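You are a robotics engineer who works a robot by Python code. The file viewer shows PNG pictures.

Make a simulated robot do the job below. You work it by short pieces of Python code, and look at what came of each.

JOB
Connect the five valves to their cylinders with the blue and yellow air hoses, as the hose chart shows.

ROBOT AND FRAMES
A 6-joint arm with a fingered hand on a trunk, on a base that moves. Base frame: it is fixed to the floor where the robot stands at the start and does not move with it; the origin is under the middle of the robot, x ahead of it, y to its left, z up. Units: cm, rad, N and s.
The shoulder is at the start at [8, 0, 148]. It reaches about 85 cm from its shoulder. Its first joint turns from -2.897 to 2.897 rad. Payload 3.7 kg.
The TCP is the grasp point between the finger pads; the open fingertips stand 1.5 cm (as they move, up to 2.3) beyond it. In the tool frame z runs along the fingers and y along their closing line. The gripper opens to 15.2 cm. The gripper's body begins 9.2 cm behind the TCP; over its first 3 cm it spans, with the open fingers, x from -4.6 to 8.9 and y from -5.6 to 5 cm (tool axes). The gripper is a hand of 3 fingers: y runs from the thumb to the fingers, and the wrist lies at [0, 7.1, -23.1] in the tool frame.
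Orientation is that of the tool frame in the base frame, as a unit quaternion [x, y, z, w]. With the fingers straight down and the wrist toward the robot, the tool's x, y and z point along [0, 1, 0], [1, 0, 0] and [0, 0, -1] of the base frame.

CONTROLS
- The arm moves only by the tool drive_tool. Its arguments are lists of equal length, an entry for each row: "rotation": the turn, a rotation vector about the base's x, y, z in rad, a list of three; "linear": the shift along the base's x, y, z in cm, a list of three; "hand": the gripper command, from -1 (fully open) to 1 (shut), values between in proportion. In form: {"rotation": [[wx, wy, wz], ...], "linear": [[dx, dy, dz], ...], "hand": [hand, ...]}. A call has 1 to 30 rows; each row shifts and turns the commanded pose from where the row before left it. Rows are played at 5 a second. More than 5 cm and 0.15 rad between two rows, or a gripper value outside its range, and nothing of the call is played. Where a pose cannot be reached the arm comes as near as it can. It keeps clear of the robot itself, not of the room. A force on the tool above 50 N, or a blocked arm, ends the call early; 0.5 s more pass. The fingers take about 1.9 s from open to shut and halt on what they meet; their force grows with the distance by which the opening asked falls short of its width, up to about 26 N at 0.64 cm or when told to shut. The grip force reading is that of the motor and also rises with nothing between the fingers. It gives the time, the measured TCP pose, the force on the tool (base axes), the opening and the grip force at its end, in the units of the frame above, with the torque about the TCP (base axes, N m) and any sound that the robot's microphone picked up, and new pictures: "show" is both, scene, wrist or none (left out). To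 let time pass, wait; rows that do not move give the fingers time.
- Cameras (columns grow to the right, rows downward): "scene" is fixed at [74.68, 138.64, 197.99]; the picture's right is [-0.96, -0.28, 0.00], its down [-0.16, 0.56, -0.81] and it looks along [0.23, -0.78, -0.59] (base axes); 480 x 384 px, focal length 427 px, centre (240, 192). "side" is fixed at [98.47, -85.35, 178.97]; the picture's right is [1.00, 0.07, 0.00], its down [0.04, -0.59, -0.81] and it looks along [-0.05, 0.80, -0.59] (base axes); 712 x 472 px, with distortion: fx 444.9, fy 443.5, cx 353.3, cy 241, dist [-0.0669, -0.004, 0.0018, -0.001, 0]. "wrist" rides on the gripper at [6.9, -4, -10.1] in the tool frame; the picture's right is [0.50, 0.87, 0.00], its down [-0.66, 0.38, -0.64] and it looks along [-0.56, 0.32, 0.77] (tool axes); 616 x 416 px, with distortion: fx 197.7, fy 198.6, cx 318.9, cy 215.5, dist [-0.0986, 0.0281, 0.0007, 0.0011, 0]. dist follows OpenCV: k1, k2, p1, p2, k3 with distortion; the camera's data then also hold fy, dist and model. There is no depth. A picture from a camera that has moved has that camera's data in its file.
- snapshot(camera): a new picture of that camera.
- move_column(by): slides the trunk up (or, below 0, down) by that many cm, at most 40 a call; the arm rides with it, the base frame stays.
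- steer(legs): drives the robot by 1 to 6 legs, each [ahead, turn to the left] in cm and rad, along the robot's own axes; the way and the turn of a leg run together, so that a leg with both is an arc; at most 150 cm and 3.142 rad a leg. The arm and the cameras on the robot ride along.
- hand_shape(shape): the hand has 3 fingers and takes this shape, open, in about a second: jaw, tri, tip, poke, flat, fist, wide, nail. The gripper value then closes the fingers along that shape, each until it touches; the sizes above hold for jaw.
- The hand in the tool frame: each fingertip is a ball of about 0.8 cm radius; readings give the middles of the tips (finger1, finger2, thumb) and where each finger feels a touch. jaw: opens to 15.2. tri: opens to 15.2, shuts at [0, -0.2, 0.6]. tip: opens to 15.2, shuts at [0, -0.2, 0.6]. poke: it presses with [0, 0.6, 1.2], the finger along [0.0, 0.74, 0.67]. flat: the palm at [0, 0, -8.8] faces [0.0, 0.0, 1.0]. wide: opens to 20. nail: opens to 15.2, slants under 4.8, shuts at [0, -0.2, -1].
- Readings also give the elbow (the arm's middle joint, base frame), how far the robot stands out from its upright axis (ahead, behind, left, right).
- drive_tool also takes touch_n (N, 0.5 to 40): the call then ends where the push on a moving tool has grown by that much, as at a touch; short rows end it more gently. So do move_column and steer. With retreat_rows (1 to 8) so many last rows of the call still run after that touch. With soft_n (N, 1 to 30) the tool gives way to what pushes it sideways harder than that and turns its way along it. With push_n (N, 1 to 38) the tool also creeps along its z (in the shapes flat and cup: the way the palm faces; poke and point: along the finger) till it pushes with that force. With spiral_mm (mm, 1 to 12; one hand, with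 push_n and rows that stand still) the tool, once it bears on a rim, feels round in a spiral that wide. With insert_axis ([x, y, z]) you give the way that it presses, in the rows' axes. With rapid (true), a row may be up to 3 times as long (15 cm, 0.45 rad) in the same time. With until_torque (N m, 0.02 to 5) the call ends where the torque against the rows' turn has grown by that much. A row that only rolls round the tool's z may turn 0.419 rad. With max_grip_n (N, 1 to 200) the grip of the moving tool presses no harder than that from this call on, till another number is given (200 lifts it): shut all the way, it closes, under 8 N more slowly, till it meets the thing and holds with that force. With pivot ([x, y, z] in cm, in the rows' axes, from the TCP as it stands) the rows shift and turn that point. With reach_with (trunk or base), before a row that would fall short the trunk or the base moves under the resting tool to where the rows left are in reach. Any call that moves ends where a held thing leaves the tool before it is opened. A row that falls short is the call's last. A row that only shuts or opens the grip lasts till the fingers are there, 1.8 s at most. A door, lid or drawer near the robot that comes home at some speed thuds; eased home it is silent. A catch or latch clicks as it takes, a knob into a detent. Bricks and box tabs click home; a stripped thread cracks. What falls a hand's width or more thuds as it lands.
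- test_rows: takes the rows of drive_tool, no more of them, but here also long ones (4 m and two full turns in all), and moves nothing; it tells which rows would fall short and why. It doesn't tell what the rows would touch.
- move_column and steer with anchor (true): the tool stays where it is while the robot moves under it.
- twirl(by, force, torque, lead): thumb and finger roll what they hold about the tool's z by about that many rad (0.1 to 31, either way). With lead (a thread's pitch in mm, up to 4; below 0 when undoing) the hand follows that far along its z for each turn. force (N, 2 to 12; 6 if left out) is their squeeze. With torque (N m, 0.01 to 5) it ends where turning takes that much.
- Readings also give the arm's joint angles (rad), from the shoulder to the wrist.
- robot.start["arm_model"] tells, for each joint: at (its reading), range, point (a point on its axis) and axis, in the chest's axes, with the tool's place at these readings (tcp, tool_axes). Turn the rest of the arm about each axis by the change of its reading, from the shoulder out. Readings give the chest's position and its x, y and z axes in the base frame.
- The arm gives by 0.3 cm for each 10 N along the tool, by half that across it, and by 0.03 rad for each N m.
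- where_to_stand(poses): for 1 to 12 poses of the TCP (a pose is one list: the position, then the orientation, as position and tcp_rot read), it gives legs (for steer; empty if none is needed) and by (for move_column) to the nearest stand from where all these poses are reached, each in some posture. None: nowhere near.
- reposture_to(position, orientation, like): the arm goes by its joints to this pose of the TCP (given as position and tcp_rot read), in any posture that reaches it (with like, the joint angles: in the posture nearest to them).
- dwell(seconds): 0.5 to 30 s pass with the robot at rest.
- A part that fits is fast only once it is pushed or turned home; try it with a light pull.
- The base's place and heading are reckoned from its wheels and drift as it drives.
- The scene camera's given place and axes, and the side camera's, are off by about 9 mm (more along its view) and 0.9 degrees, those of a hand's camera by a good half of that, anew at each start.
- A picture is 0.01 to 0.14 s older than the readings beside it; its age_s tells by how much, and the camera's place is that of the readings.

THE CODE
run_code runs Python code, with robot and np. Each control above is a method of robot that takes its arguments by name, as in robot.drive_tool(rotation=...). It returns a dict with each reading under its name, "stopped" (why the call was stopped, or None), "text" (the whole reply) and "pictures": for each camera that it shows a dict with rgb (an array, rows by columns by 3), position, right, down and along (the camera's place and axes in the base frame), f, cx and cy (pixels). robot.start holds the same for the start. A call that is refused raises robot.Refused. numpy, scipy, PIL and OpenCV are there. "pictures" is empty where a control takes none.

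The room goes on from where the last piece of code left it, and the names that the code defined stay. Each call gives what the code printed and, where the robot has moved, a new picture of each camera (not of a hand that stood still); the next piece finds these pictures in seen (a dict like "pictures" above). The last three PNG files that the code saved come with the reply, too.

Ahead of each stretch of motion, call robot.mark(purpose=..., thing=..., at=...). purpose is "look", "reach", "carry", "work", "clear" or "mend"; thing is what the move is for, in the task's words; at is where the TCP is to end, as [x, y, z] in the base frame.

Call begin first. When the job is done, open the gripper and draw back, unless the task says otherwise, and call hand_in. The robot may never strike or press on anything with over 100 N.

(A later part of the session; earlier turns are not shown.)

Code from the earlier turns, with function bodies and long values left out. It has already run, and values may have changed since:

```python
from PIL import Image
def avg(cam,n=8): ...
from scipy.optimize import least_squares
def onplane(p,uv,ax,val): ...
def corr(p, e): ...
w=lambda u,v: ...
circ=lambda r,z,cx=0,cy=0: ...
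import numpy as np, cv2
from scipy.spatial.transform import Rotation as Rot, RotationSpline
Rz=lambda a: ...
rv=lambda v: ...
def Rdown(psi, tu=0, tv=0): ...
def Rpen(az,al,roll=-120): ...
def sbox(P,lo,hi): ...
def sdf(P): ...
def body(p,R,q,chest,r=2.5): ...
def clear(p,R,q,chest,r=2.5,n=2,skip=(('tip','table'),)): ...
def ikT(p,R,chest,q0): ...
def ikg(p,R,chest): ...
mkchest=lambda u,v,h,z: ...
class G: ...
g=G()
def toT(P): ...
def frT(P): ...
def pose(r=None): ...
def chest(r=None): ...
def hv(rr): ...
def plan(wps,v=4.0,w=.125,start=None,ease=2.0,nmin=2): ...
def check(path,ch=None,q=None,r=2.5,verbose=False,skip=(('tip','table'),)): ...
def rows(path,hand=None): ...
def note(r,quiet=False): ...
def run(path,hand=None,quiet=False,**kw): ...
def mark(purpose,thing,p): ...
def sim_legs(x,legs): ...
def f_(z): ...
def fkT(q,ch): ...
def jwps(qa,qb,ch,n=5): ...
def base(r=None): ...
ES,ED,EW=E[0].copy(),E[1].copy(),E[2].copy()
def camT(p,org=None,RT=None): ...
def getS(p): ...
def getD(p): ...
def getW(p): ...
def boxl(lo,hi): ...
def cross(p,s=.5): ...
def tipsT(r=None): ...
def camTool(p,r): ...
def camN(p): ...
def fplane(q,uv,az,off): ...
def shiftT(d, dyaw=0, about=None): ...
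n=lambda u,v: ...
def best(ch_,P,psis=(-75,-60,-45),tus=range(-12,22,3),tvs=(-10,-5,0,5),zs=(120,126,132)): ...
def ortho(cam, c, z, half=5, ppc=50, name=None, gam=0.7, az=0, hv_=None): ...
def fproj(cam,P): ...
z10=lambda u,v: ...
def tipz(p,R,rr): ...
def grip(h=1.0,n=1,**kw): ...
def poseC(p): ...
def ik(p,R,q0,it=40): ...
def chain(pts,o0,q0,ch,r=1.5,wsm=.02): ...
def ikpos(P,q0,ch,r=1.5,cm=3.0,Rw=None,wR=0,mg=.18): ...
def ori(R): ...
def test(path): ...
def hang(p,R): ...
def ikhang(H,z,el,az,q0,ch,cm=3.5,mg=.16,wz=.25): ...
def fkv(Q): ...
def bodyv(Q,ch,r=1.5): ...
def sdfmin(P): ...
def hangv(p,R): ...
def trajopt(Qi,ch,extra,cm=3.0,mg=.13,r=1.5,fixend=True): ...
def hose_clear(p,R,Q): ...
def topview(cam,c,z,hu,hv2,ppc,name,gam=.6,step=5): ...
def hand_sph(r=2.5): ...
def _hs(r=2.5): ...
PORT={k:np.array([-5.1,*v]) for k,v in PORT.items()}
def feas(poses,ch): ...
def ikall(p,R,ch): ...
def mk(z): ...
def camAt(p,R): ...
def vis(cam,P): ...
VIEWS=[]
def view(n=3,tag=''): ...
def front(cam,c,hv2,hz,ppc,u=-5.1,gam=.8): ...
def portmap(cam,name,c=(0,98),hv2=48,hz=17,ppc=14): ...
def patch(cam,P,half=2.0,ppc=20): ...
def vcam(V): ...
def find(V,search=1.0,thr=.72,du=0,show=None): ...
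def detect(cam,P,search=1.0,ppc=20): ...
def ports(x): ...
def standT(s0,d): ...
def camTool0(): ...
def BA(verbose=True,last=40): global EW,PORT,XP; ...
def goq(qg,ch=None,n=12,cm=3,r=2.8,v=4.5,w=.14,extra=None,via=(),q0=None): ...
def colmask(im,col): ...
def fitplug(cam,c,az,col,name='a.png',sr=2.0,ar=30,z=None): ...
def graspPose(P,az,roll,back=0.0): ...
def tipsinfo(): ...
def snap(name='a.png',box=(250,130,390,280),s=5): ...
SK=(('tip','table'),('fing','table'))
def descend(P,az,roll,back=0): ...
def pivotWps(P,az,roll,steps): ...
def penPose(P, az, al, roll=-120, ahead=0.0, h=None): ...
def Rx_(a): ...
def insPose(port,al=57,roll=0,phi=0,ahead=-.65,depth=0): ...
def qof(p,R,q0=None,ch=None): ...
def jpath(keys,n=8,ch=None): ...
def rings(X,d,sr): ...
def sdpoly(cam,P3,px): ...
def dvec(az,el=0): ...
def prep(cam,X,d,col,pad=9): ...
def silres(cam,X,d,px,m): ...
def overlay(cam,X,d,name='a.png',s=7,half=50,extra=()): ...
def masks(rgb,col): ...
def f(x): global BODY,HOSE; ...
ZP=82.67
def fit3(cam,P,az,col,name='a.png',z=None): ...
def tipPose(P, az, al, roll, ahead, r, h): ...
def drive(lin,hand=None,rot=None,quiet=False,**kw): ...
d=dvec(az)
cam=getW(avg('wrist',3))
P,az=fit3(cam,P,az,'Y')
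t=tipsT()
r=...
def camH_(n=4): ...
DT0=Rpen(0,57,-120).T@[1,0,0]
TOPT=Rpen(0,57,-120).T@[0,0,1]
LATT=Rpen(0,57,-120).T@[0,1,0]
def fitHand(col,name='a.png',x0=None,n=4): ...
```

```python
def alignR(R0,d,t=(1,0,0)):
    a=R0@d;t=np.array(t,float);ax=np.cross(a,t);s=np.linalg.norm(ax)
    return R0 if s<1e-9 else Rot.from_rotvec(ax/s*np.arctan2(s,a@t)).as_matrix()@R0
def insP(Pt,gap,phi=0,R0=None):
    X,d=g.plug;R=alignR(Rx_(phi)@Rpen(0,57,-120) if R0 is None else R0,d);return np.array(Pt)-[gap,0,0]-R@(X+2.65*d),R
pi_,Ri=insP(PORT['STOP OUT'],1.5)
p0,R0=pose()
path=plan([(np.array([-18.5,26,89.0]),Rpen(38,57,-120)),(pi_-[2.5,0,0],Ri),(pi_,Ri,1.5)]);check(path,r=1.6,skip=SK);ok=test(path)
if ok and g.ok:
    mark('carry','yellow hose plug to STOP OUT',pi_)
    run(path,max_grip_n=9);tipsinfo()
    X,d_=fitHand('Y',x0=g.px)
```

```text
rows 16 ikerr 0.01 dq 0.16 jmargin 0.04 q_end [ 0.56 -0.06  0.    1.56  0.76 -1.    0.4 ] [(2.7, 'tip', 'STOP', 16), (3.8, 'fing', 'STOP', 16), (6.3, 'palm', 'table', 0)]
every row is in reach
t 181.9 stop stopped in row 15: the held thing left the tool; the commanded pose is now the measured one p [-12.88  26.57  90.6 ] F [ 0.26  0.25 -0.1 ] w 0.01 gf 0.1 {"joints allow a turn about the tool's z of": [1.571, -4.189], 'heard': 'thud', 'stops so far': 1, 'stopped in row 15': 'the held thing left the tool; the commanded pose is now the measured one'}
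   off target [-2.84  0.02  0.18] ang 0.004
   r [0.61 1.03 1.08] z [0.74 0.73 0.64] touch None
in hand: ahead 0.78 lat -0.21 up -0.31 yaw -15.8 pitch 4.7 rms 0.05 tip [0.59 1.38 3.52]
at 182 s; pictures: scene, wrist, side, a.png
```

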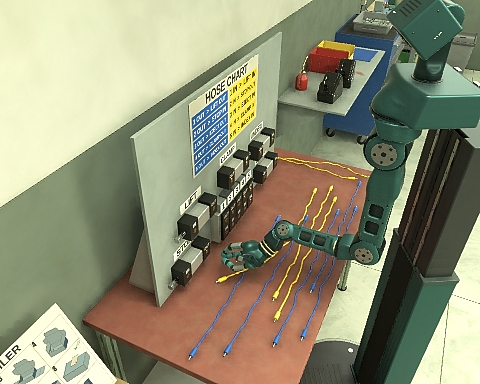

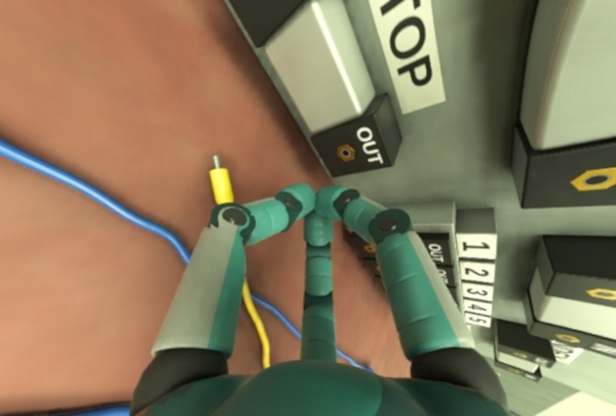

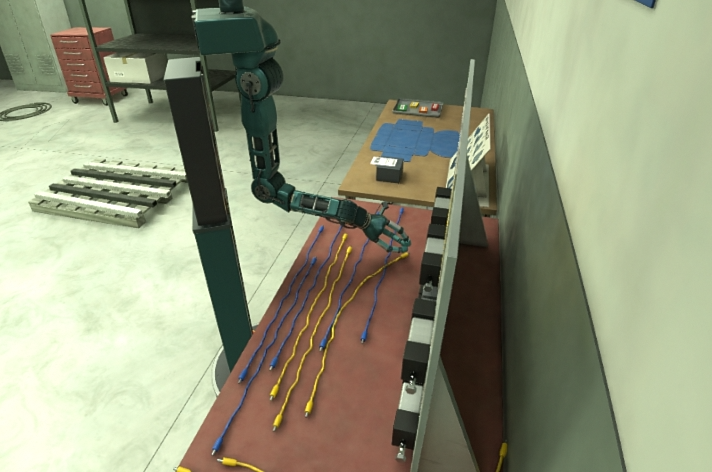

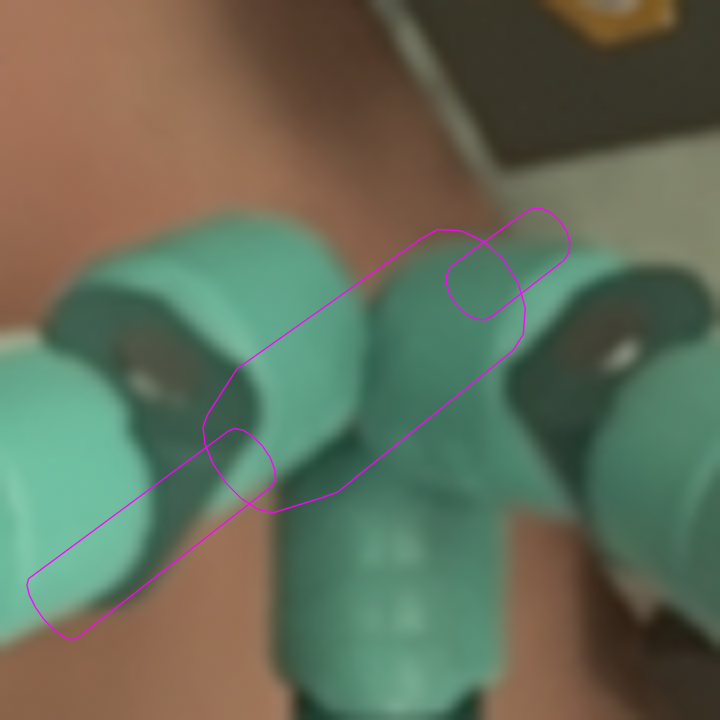

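```python
cam=view(5,'stop close');V=VIEWS[-1];sh=[];print(find(V,1.0,.78,show=sh));BA();cam=vcam(V)
Image.fromarray(sh[0]).save('c.png')
c0=onplane(cam,(221,186),2,ZP);c1=onplane(cam,(215,157),2,ZP);print(c0,c1)
a0=np.degrees(np.arctan2(*(c1-c0)[1::-1]))
P,az=fit3(cam,c0,a0,'Y')
D=getD(avg('side',6));topview(D,[-18,15],82.5,16,25,16,'b.png')
print(PORT['STOP OUT'])
```

```text
['1IN', 'STOP OUT']
EW [-0.03 -0.39  0.1 ] [-0.03 -0.14  0.17] XP [  5.57  86.07  92.4   -5.13   6.45  26.76 104.92  32.82  89.45   0.04 107.88 -26.56 104.91 -32.55  89.44] drift [0.22 0.14 0.  ] rms [0.15, 0.11, 0.09]
view shifts [[0.03, 0.05, -0.02], [-0.02, -0.02, -0.01], [-0.0, -0.04, -0.01]]
[-12.96  30.28  82.67] [-11.62  32.21  82.67]
fit3 [-13.01  30.18  82.67] az 54.0 rms 0.24
[-5.13 26.37 89.45]
at 182 s; pictures: c.png, a.png, b.png
```

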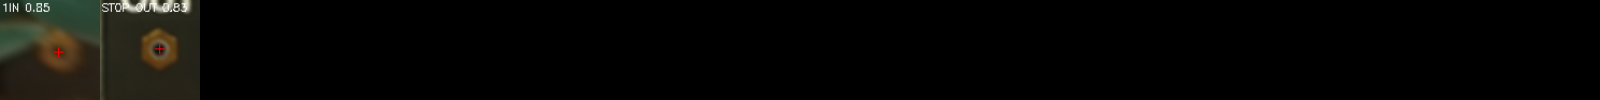

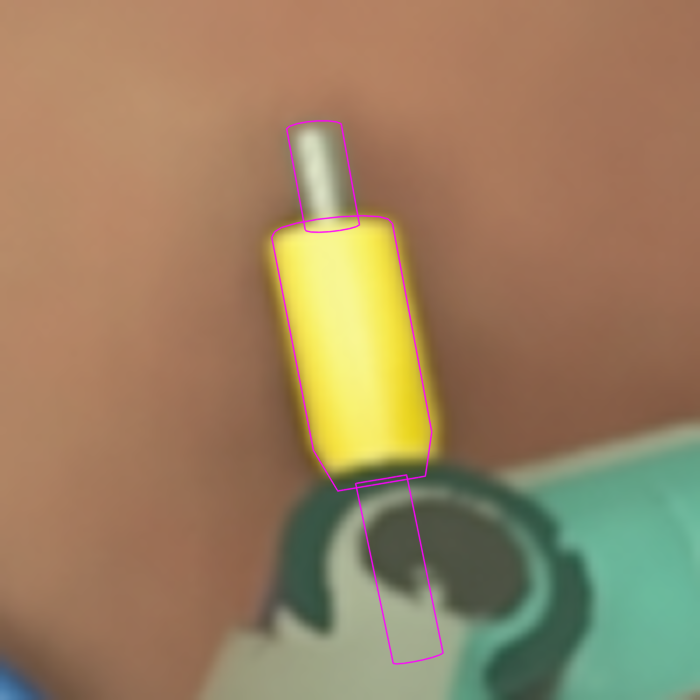

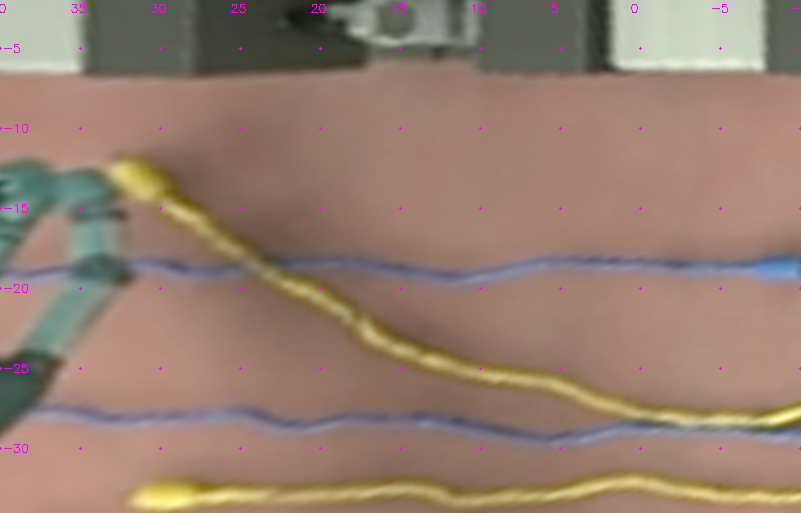

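```python
BODY=[(1.5,.66),(1.44,.70),(-1.0,.70),(-1.5,.52)];HOSE=[(-1.45,.3),(-3.6,.3)];STEM=[(1.5,.27),(2.62,.27)];ZP=82.70
AL=62
ph,Rh=tipPose(P,az,AL,-120,-1.2,2.2,84.9)
p0,R0=pose()
path=plan([(np.array([-14.5,27.5,88.5]),Rpen(30,60,-120)),(ph,Rh,2)]);check(path,r=2.2,skip=SK);ok=test(path)
if ok and g.ok:
    mark('mend','yellow hose plug (dropped)',ph-[0,0,2])
    run(path,hand=hv(2.2),max_grip_n=12)
    cam=getW(avg('wrist',3));P,az=fit3(cam,P,az,'Y');tipsinfo()
```

```text
rows 10 ikerr 0.01 dq 0.16 jmargin 0.34 q_end [ 0.82  0.34  0.    0.85  0.75 -1.66 -0.64] [(5.1, 'tip', 'STOP', 0), (5.4, 'palm', 'table', 10), (6.2, 'fing', 'STOP', 0)]
every row is in reach
t 184.2 stop None p [-13.49  29.19  86.3 ] F [-0.44 -0.38 -0.4 ] w 2.67 gf 0.0 {"joints allow a turn about the tool's z of": [0.524, -2.269], 'stops so far': 1}
   off target [0.24 0.01 0.14] ang 0.009
fit3 [-13.02  30.31  82.7 ] az 56.5 rms 0.09
   r [2.27 2.2  2.18] z [0.56 0.64 0.58] touch None
at 184 s; pictures: scene, wrist, side, a.png
```

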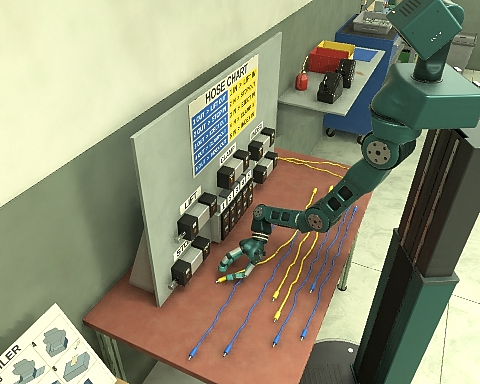

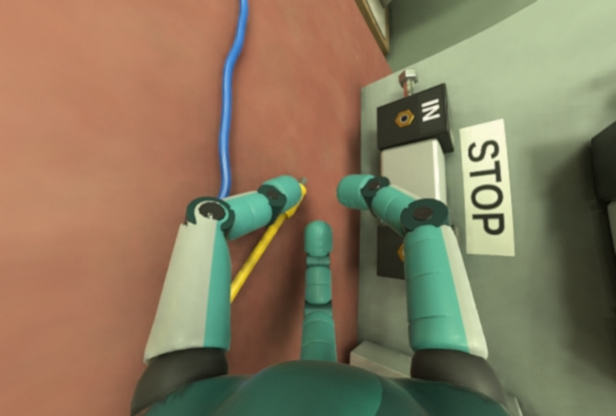

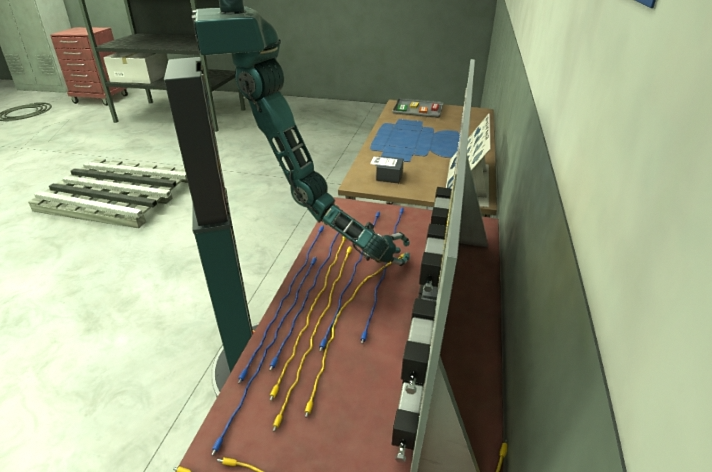

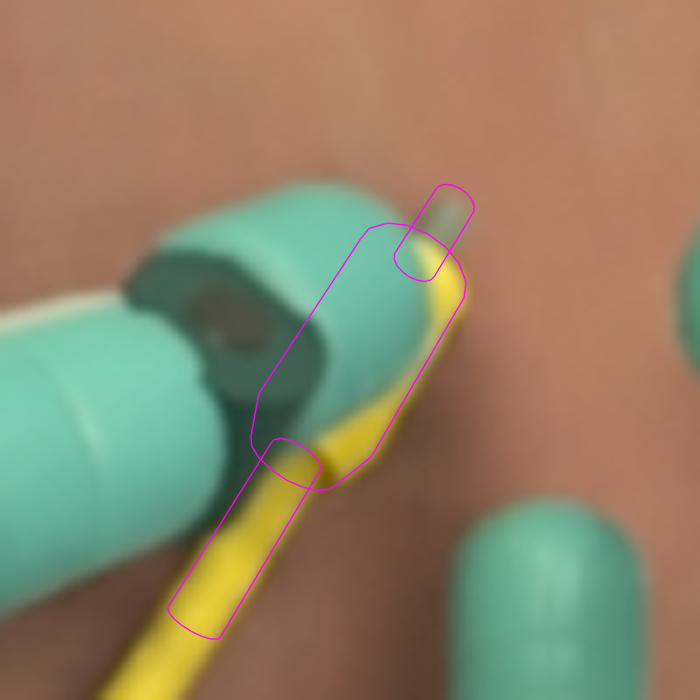

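```python
pa,Ra=tipPose(P,az,AL,-120,-.55,1.95,82.98)
path=plan([(pa,Ra,1.0)]);check(path,r=1.95,skip=SK);assert g.ok
run(path,hand=hv(1.95))
r=drive([[0,0,0]]*2,push_n=3,insert_axis=[0,0,-1]);print(tipsT());tipsinfo()
cam=getW(avg('wrist',3));P,az=fit3(cam,P,az,'Y');t=tipsT();d=dvec(az);print('pinch s,lat',((t[1]+t[2])/2-P)@d,((t[1]+t[2])/2-P)@dvec(az+90))
```

```text
rows 5 ikerr 0.01 dq 0.10 jmargin 0.36 q_end [ 0.8   0.48  0.    0.5   0.74 -1.52 -0.8 ] [(3.4, 'palm', 'table', 5), (6.0, 'tip', 'STOP', 0), (6.2, 'fing', 'STOP', 0)]
t 185.5 stop None p [-13.62  29.63  84.03] F [-0.2   0.57  0.3 ] w 2.14 gf 0.0 {'touch': [None, [-3.82, 1.37, -0.52], None], "joints allow a turn about the tool's z of": [0.0, -2.094], 'stops so far': 1}
   off target [-0.24 -0.15 -0.1 ] ang 0.006
t 186.2 stop None p [-13.58  29.59  83.98] F [-0.42  0.64  2.3 ] w 2.2 gf 0.0 {'mean force': [-0.34, 0.28, 2.05], 'touch': [None, [-3.79, 1.42, -0.47], [-0.49, -2.13, 1.63]], "joints allow a turn about the tool's z of": [0.0, -2.094], 'stops so far': 1}
[[-12.82  30.8   85.45]
 [-12.16  28.79  82.81]
 [-15.01  30.63  82.8 ]]
   r [1.97 1.89 2.03] z [0.56 0.65 0.63] touch [None, [-3.79, 1.42, -0.47], [-0.49, -2.13, 1.63]]
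fit3 [-12.98  30.21  82.7 ] az 57.0 rms 0.06
pinch s,lat -0.7454448731434516 0.2349152998965275
at 186 s; pictures: scene, wrist, side, a.png
```

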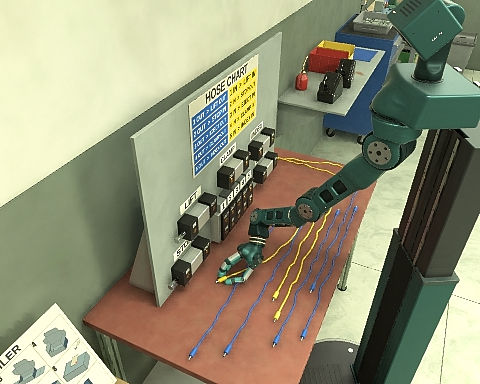

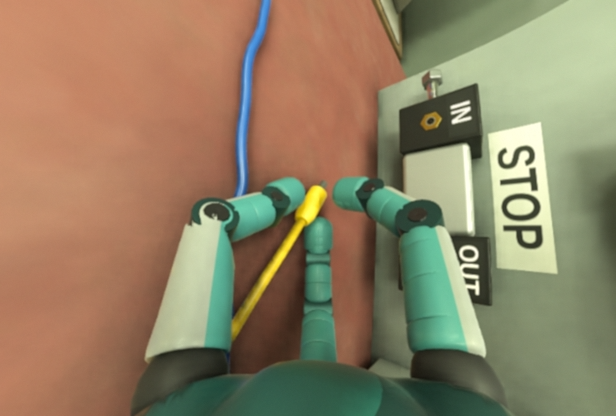

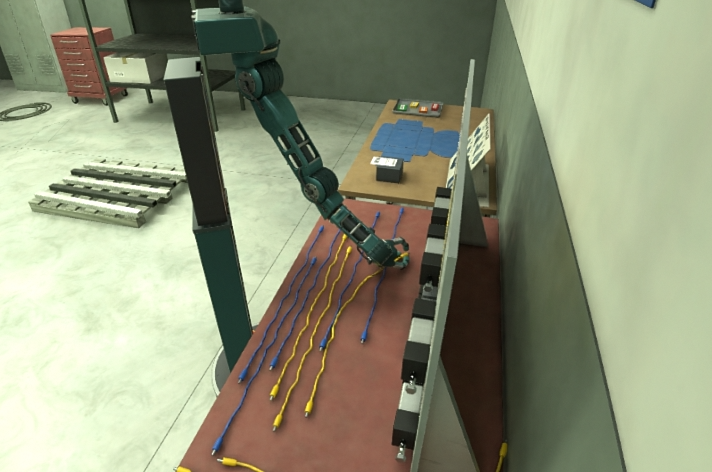

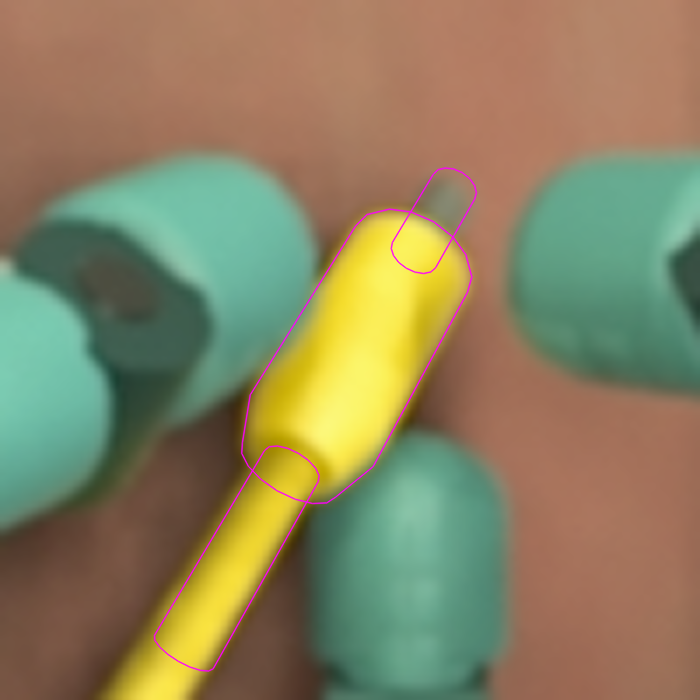

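```python
r=drive([.15*d-.15*dvec(az+90)+[0,0,-.08],[0,0,-.06],[0,0,0],[0,0,0]],hand=[hv(1.6),hv(1.25),hv(1.25),hv(1.25)],max_grip_n=14)
print(tipsT());tipsinfo()
X,d_=fitHand('Y')
```

```text
t 187.5 stop None p [-13.3   29.66  83.89] F [-0.03 -0.41  1.5 ] w 1.76 gf 13.9 {'mean force': [-0.07, 0.29, 2.08], 'touch': [[-0.09, -0.04, 0.52], [-1.05, 0.09, 0.49], [-0.41, -1.1, 0.44]], "joints allow a turn about the tool's z of": [0.0, -2.094], 'stops so far': 1}
[[-13.15  29.82  84.23]
 [-12.32  29.05  83.14]
 [-14.31  30.46  82.95]]
   r [0.4  1.32 1.5 ] z [0.03 0.38 0.54] touch [[-0.09, -0.04, 0.52], [-1.05, 0.09, 0.49], [-0.41, -1.1, 0.44]]
in hand: ahead 0.54 lat -0.03 up -0.19 yaw -1.1 pitch -6.0 rms 0.06 tip [0.54 0.33 3.38]
at 187 s; pictures: scene, wrist, side, a.png
```

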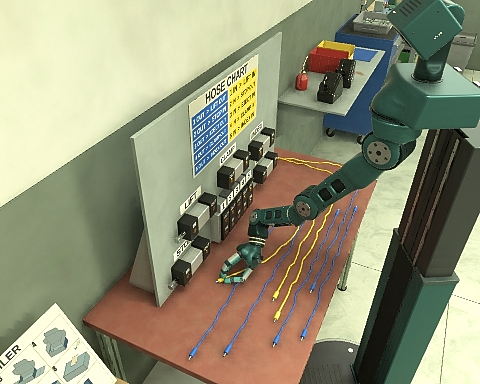

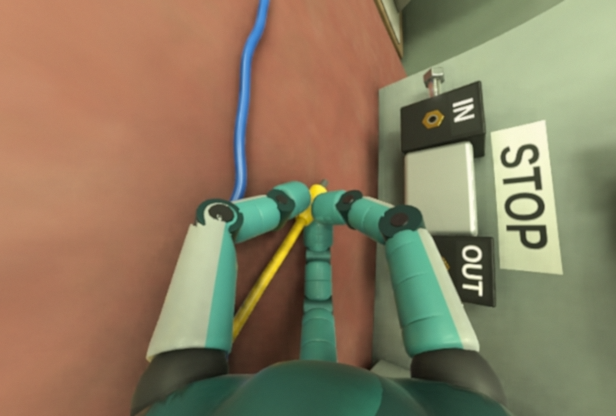

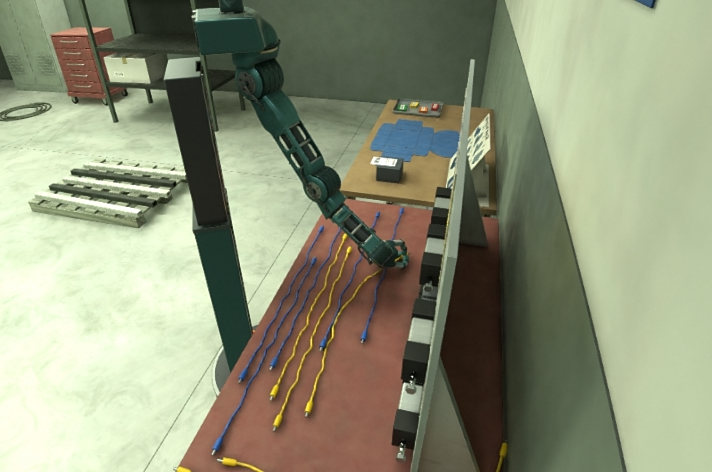

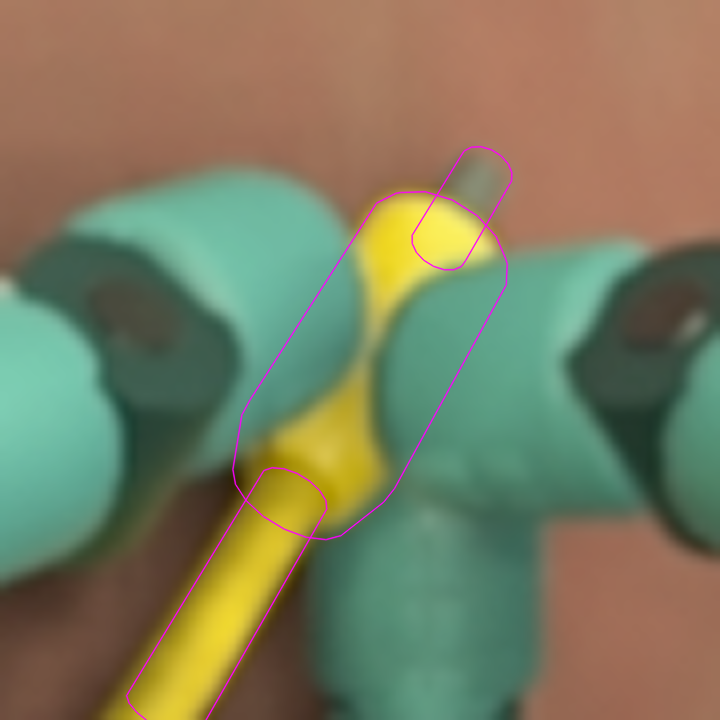

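```python
mark('carry','yellow hose plug to STOP OUT',PORT['STOP OUT']-[3,0,0])
r=drive([[0,0,.4],[0,0,.6]]);tipsinfo();print(g.r['fingertips'])
if g.r.get('touch'): X,d_=fitHand('Y',x0=g.px,name='a.png')
note(robot.dwell(seconds=1.5));tipsinfo();print(g.r['fingertips'])
if g.r.get('touch'): X,d_=fitHand('Y',x0=g.px,name='b.png')
```

```text
t 188.3 stop None p [-13.45  29.75  84.78] F [ 0.54  0.4  -0.6 ] w 1.49 gf 9.8 {'touch': [[-0.29, -0.21, 0.36], [-1.01, 0.13, 0.49], [-0.37, -1.05, 0.6]], "joints allow a turn about the tool's z of": [0.175, -2.269], 'stops so far': 1}
   r [0.4  1.36 1.43] z [0.03 0.56 0.67] touch [[-0.29, -0.21, 0.36], [-1.01, 0.13, 0.49], [-0.37, -1.05, 0.6]]
[[0.33, 0.23, 0.03], [-1.18, 0.68, 0.56], [-0.01, -1.43, 0.67]]
in hand: ahead 0.42 lat -0.02 up -0.15 yaw -0.4 pitch -4.5 rms 0.05 tip [0.58 0.34 3.37]
t 189.8 stop None p [-13.43  29.74  84.77] F [-0.14 -0.94  0.1 ] w 1.48 gf 9.8 {'mean force': [0.07, -0.1, -0.12], 'touch': [[-0.24, -0.19, 0.33], [-0.97, 0.11, 0.48], [-0.43, -1.02, 0.65]], 'stops so far': 1}
   r [0.4  1.36 1.43] z [0.03 0.56 0.67] touch [[-0.24, -0.19, 0.33], [-0.97, 0.11, 0.48], [-0.43, -1.02, 0.65]]
[[0.33, 0.23, 0.03], [-1.18, 0.68, 0.56], [-0.01, -1.43, 0.67]]
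in hand: ahead 0.41 lat -0.01 up -0.15 yaw -0.0 pitch -3.4 rms 0.05 tip [0.61 0.34 3.34]
at 190 s; pictures: scene, wrist, side, a.png, b.png
```

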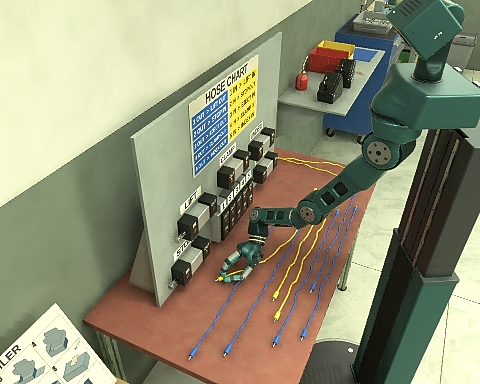

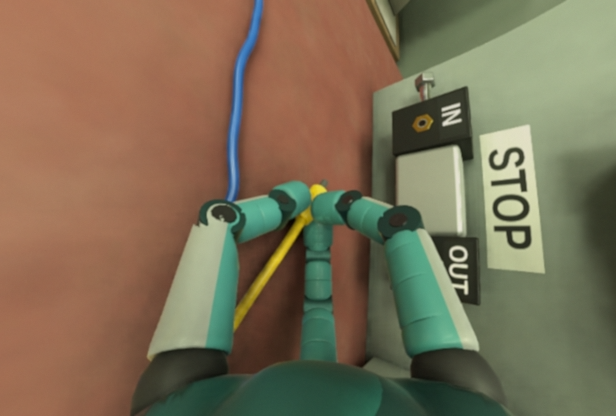

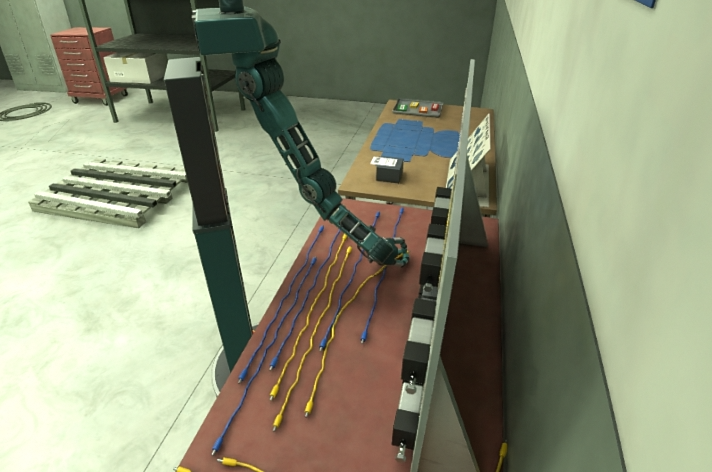

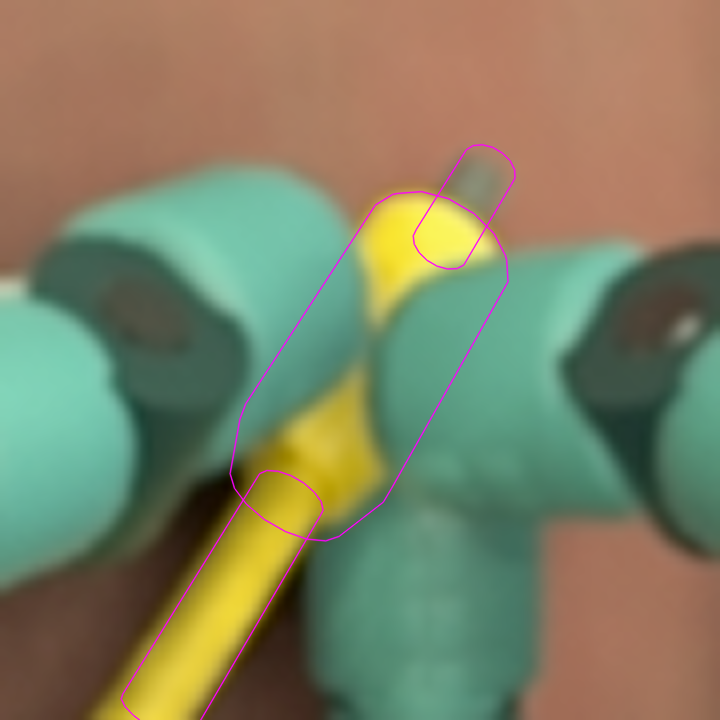

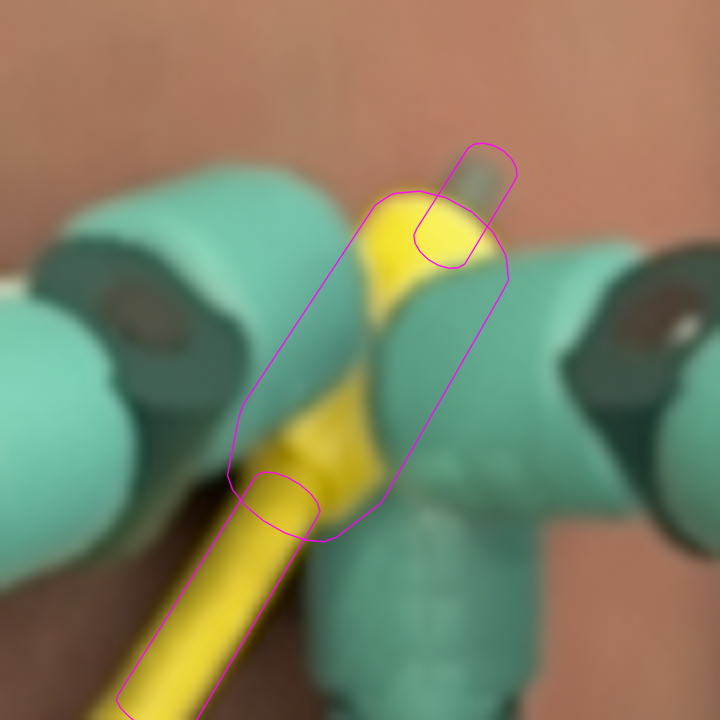

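```python
pi_,Ri=insP(PORT['STOP OUT'],1.5)
pm=np.array([-13.3,27.6,88.8]);Rm=Rpen(24,61,-120)
path=plan([(pm,Rm)],v=2,w=.1);check(path,r=1.6,skip=SK);assert g.ok
run(path);tipsinfo();print(g.r['fingertips'])
if g.r.get('touch'): X,d_=fitHand('Y',x0=g.px,name='a.png')
```

```text
rows 8 ikerr 0.00 dq 0.16 jmargin 0.39 q_end [ 0.76  0.    0.    1.44  0.87 -1.42 -0.07] [(4.1, 'palm', 'table', 0), (6.0, 'tip', 'STOP', 7), (6.4, 'fing', 'STOP', 0)]
t 191.7 stop None p [-13.16  27.8   88.78] F [ 0.53 -0.72 -0.8 ] w 1.48 gf 9.8 {'touch': [[-0.28, 0.0, 0.36], [-0.95, 0.1, 0.49], [-0.43, -1.01, 0.6]], "joints allow a turn about the tool's z of": [2.443, -3.316], 'stops so far': 1}
   off target [ 0.14  0.2  -0.02] ang 0.005
   r [0.4  1.36 1.43] z [0.03 0.56 0.67] touch [[-0.28, 0.0, 0.36], [-0.95, 0.1, 0.49], [-0.43, -1.01, 0.6]]
[[0.33, 0.23, 0.03], [-1.18, 0.68, 0.56], [-0.01, -1.43, 0.67]]
in hand: ahead 0.47 lat -0.03 up -0.15 yaw -1.1 pitch -5.6 rms 0.10 tip [0.53 0.37 3.44]
at 192 s; pictures: scene, wrist, side, a.png
```

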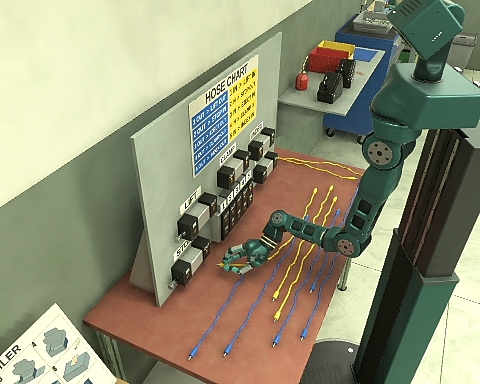

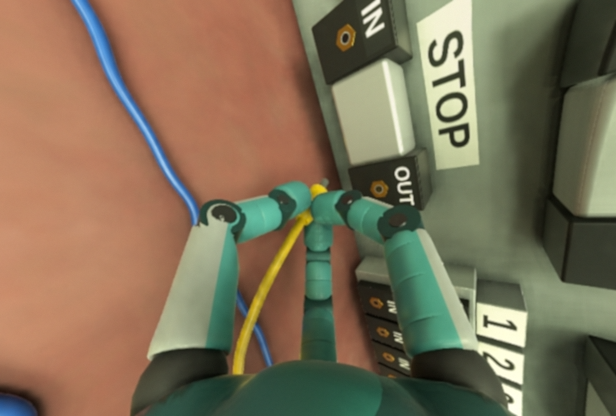

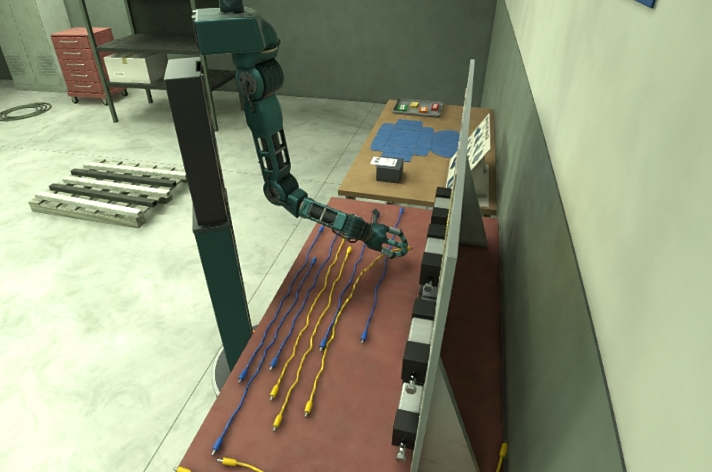

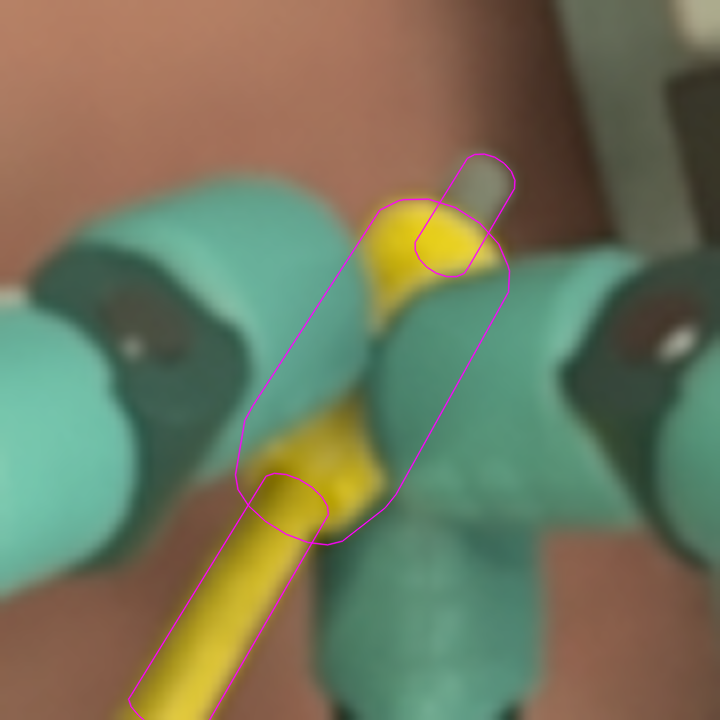

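```python
pi_,Ri=insP(PORT['STOP OUT'],1.2)
path=plan([(pi_,Ri)],v=2,w=.1);check(path,r=1.6,skip=SK);assert g.ok
run(path);tipsinfo();print(g.r['fingertips'])
if g.r.get('touch'):
    X,d_=fitHand('Y',x0=g.px,name='a.png')
    cam=view(4,'pre');V=VIEWS[-1];sh=[];print(find(V,.8,.75,show=sh))
    Xp,s,im=detect(cam,PORT['STOP OUT'],.8);pc,Rc=poseC(V['W']);print('port seen',Xp,s,'model',PORT['STOP OUT'],'tip',pc+Rc@(X+2.62*d_),'dir',Rc@d_)
    Image.fromarray(front(cam,PORT['STOP OUT'][1:],2,2,120,u=PORT['STOP OUT'][0])).save('b.png')
```

```text
rows 6 ikerr 0.00 dq 0.11 jmargin 0.62 q_end [ 0.58 -0.05  0.    1.55  0.78 -1.    0.37] [(2.3, 'tip', 'STOP', 6), (3.4, 'fing', 'STOP', 6), (6.9, 'fing', 'LIFT', 6)]
t 193.4 stop None p [-9.77 26.15 90.49] F [-0.34 -0.97 -0.5 ] w 1.49 gf 9.7 {'touch': [[-0.25, -0.18, 0.3], [-1.05, 0.12, 0.5], [-0.43, -1.05, 0.56]], "joints allow a turn about the tool's z of": [1.745, -4.189], 'stops so far': 1}
   off target [-0.08 -0.22  0.03] ang 0.006
   r [0.4  1.35 1.43] z [0.03 0.44 0.67] touch [[-0.25, -0.18, 0.3], [-1.05, 0.12, 0.5], [-0.43, -1.05, 0.56]]
[[0.33, 0.23, 0.03], [-1.16, 0.7, 0.44], [-0.01, -1.43, 0.67]]
in hand: ahead 0.54 lat -0.05 up -0.21 yaw -1.1 pitch -4.5 rms 0.11 tip [0.56 0.42 3.45]
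['1IN', 'STOP OUT']
port seen [-5.13 26.28 89.42] 0.8835275769233704 model [-5.13 26.37 89.45] tip [-6.56 26.11 89.63] dir [1.   0.   0.02]
at 193 s; pictures: scene, wrist, side, a.png, b.png
```

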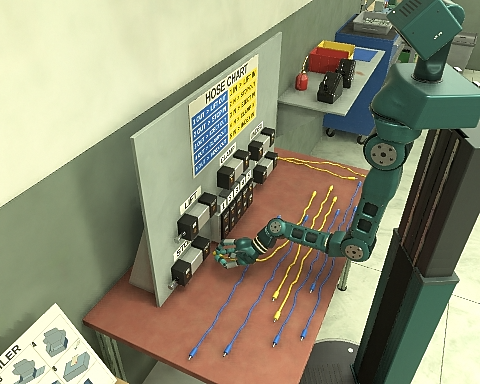

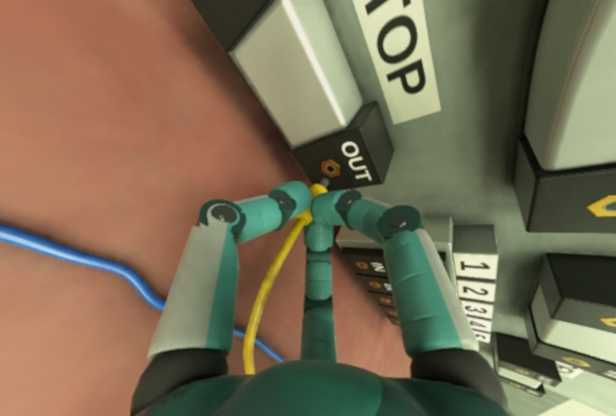

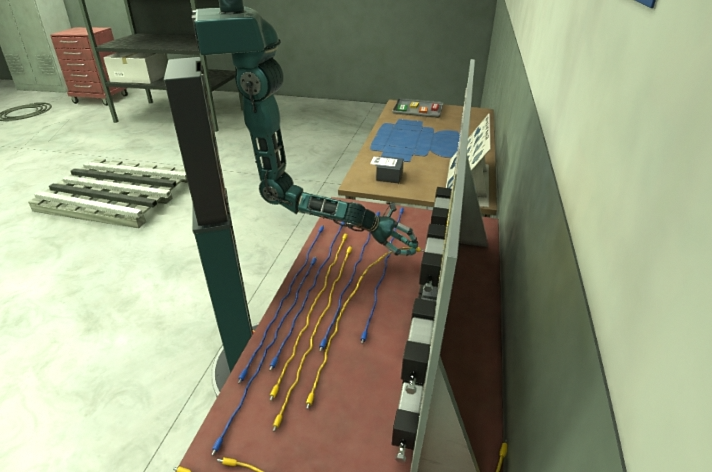

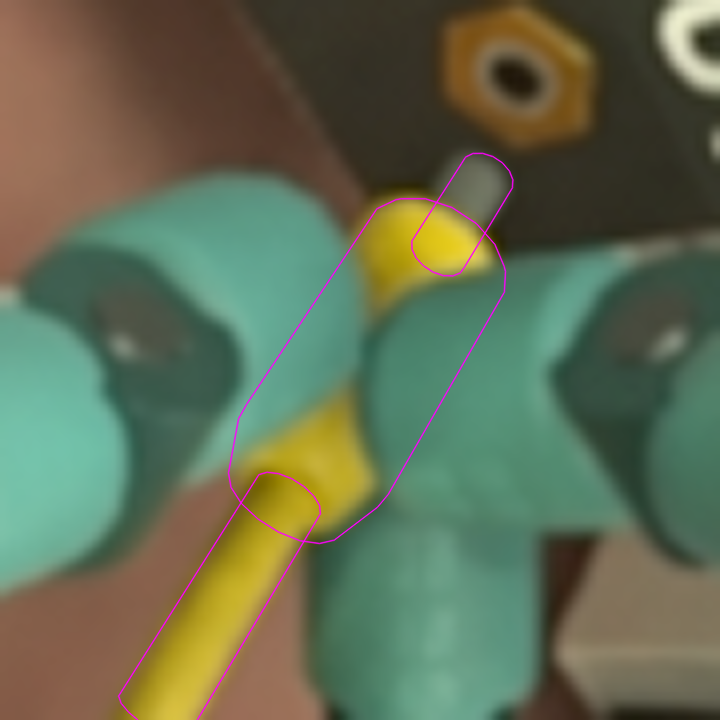

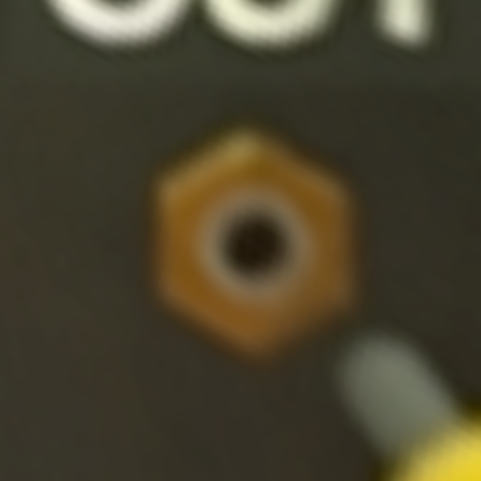

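```python
mark('work','yellow hose plug into STOP OUT',pi_+[2.3,0,0])
r=drive([[.45,.12,-.17],[.4,0,0]]+[[.25,0,0]]*7,touch_n=3);tipsinfo();print(g.r['fingertips'])
print(r['text'][:200])
X,d_=fitHand('Y',x0=g.px,name='a.png');p,R=pose();print('tip',p+R@(X+2.62*d_))
```

```text
t 195.1 stop stopped in row 6: the force on the tool changed by as much as was asked; the commanded pose now lies on the row's line, as far along as the tool got p [-8.49 26.36 90.36] F [-0.64 -0.42 -0.4 ] w 1.62 gf 11.7 {'touch': [[-0.2, -0.13, 0.53], [-0.97, 0.1, 0.52], [-0.32, -0.96, 0.54]], "joints allow a turn about the tool's z of": [1.745, -4.189], 'stops so far': 1, 'stopped in row 6': "the force on the tool changed by as much as was asked; the commanded pose now lies on the row's line, as far along as the tool got"}
   r [0.16 1.3  1.51] z [-0.03  0.39  0.45] touch [[-0.2, -0.13, 0.53], [-0.97, 0.1, 0.52], [-0.32, -0.96, 0.54]]
[[0.15, 0.06, -0.03], [-1.1, 0.7, 0.39], [-0.04, -1.51, 0.45]]
time: 195.1
position: [107.91, 35.13, 90.36]
tcp_rot: [0.838, 0.157, 0.493, 0.173]
force: [-0.7, -0.3, -0.4]
torque: [0.03, -0.01, 0.02]
grip_width: 1.62
finger_force: 11.7
shape: jaw
fingertips: [[0.
in hand: ahead 0.56 lat -0.06 up -0.22 yaw -1.1 pitch -4.6 rms 0.11 tip [0.58 0.38 3.34]
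tip [-5.23 26.39 89.46]
at 195 s; pictures: scene, wrist, side, a.png
```

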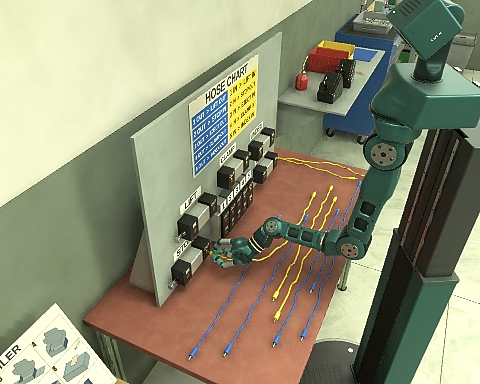

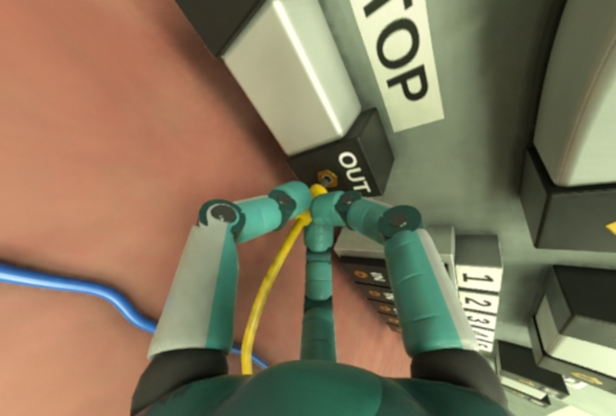

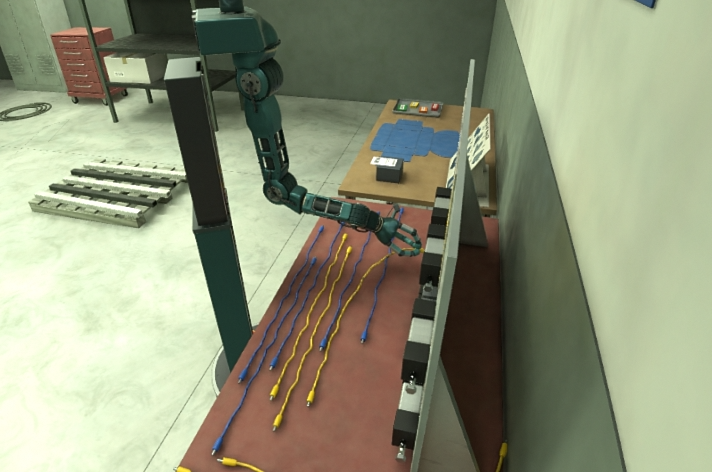

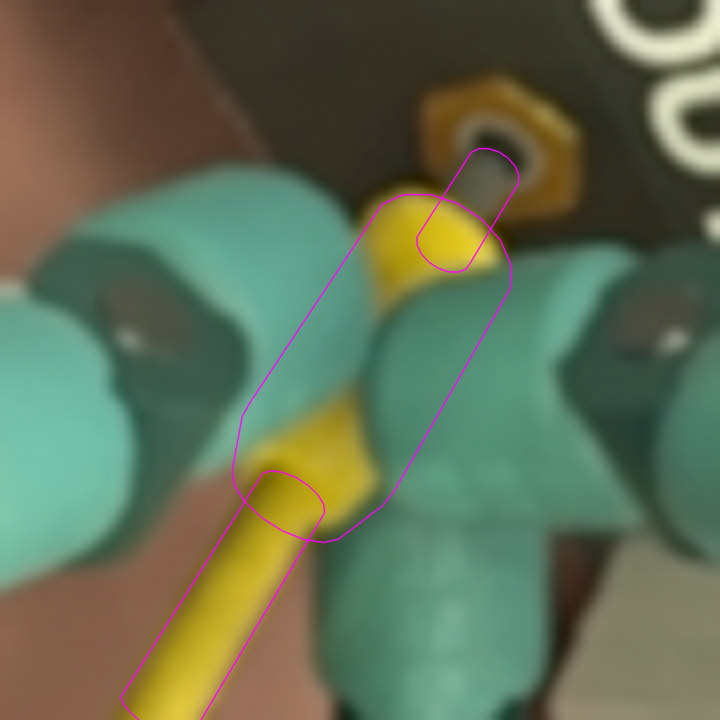

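```python
r=drive([[0,0,0]]*2,push_n=10,insert_axis=[1,0,0],spiral_mm=3);tipsinfo();print(g.r['fingertips'])
print(r['text'])
X,d_=fitHand('Y',x0=g.px,name='a.png');p,R=pose();print('tip',p+R@(X+2.62*d_))
```

```text
t 207.2 stop stopped in row 2: the held thing left the tool; the commanded pose is now the measured one p [-7.56 26.49 90.44] F [-0.58  0.41 -0.3 ] w 1.13 gf 14.1 {'mean force': [-4.82, 1.13, 0.15], "joints allow a turn about the tool's z of": [1.745, -4.014], 'the tool went since the first touch': [0.93, -0.03, 0.14], 'stops so far': 1, 'stopped in row 2': 'the held thing left the tool; the commanded pose is now the measured one'}
   r [0.67 0.8  0.86] z [0.35 0.27 0.31] touch None
[[0.61, 0.28, 0.35], [-0.69, 0.41, 0.27], [-0.02, -0.86, 0.31]]
time: 207.2
position: [108.85, 35.1, 90.44]
tcp_rot: [0.84, 0.157, 0.491, 0.172]
force: [-0.5, 0.5, -0.3]
mean force: [-4.82, 1.13, 0.15]
torque: [0.0, -0.02, 0.01]
grip_width: 1.13
finger_force: 14.1
shape: jaw
fingertips: [[0.61, 0.28, 0.35], [-0.69, 0.41, 0.27], [-0.02, -0.86, 0.31]]
joint angles: [0.572, 0.014, 0.0, 1.475, 0.784, -0.995, 0.365]
elbow: [64.34, 37.53, 109.6]
joints allow a turn about the tool's z of: [1.745, -4.014]
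the tool went since the first touch: [0.93, -0.03, 0.14]
trunk travel left (down, up): [-80.0, 4.0]
robot x, y, heading: [52.72, 35.75, 0.353]
stands out: [54.3, 26.8, 30.4, 30.4]
chest position: [52.74, 35.51, 143.94]
chest axes: [[0.9378, 0.3472, 0.0003], [-0.3472, 0.9378, -0.0002], [-0.0003, 0.0001, 1.0]]
stops so far: 1
stopped in row 2: the held thing left the tool; the commanded pose is now the measured one
in hand: ahead 0.24 lat -0.01 up 0.77 yaw 0.8 pitch -13.6 rms 0.10 tip [1.1  0.58 2.57]
tip [-4.73 26.6  90.37]
at 208 s; pictures: scene, wrist, side, a.png
```

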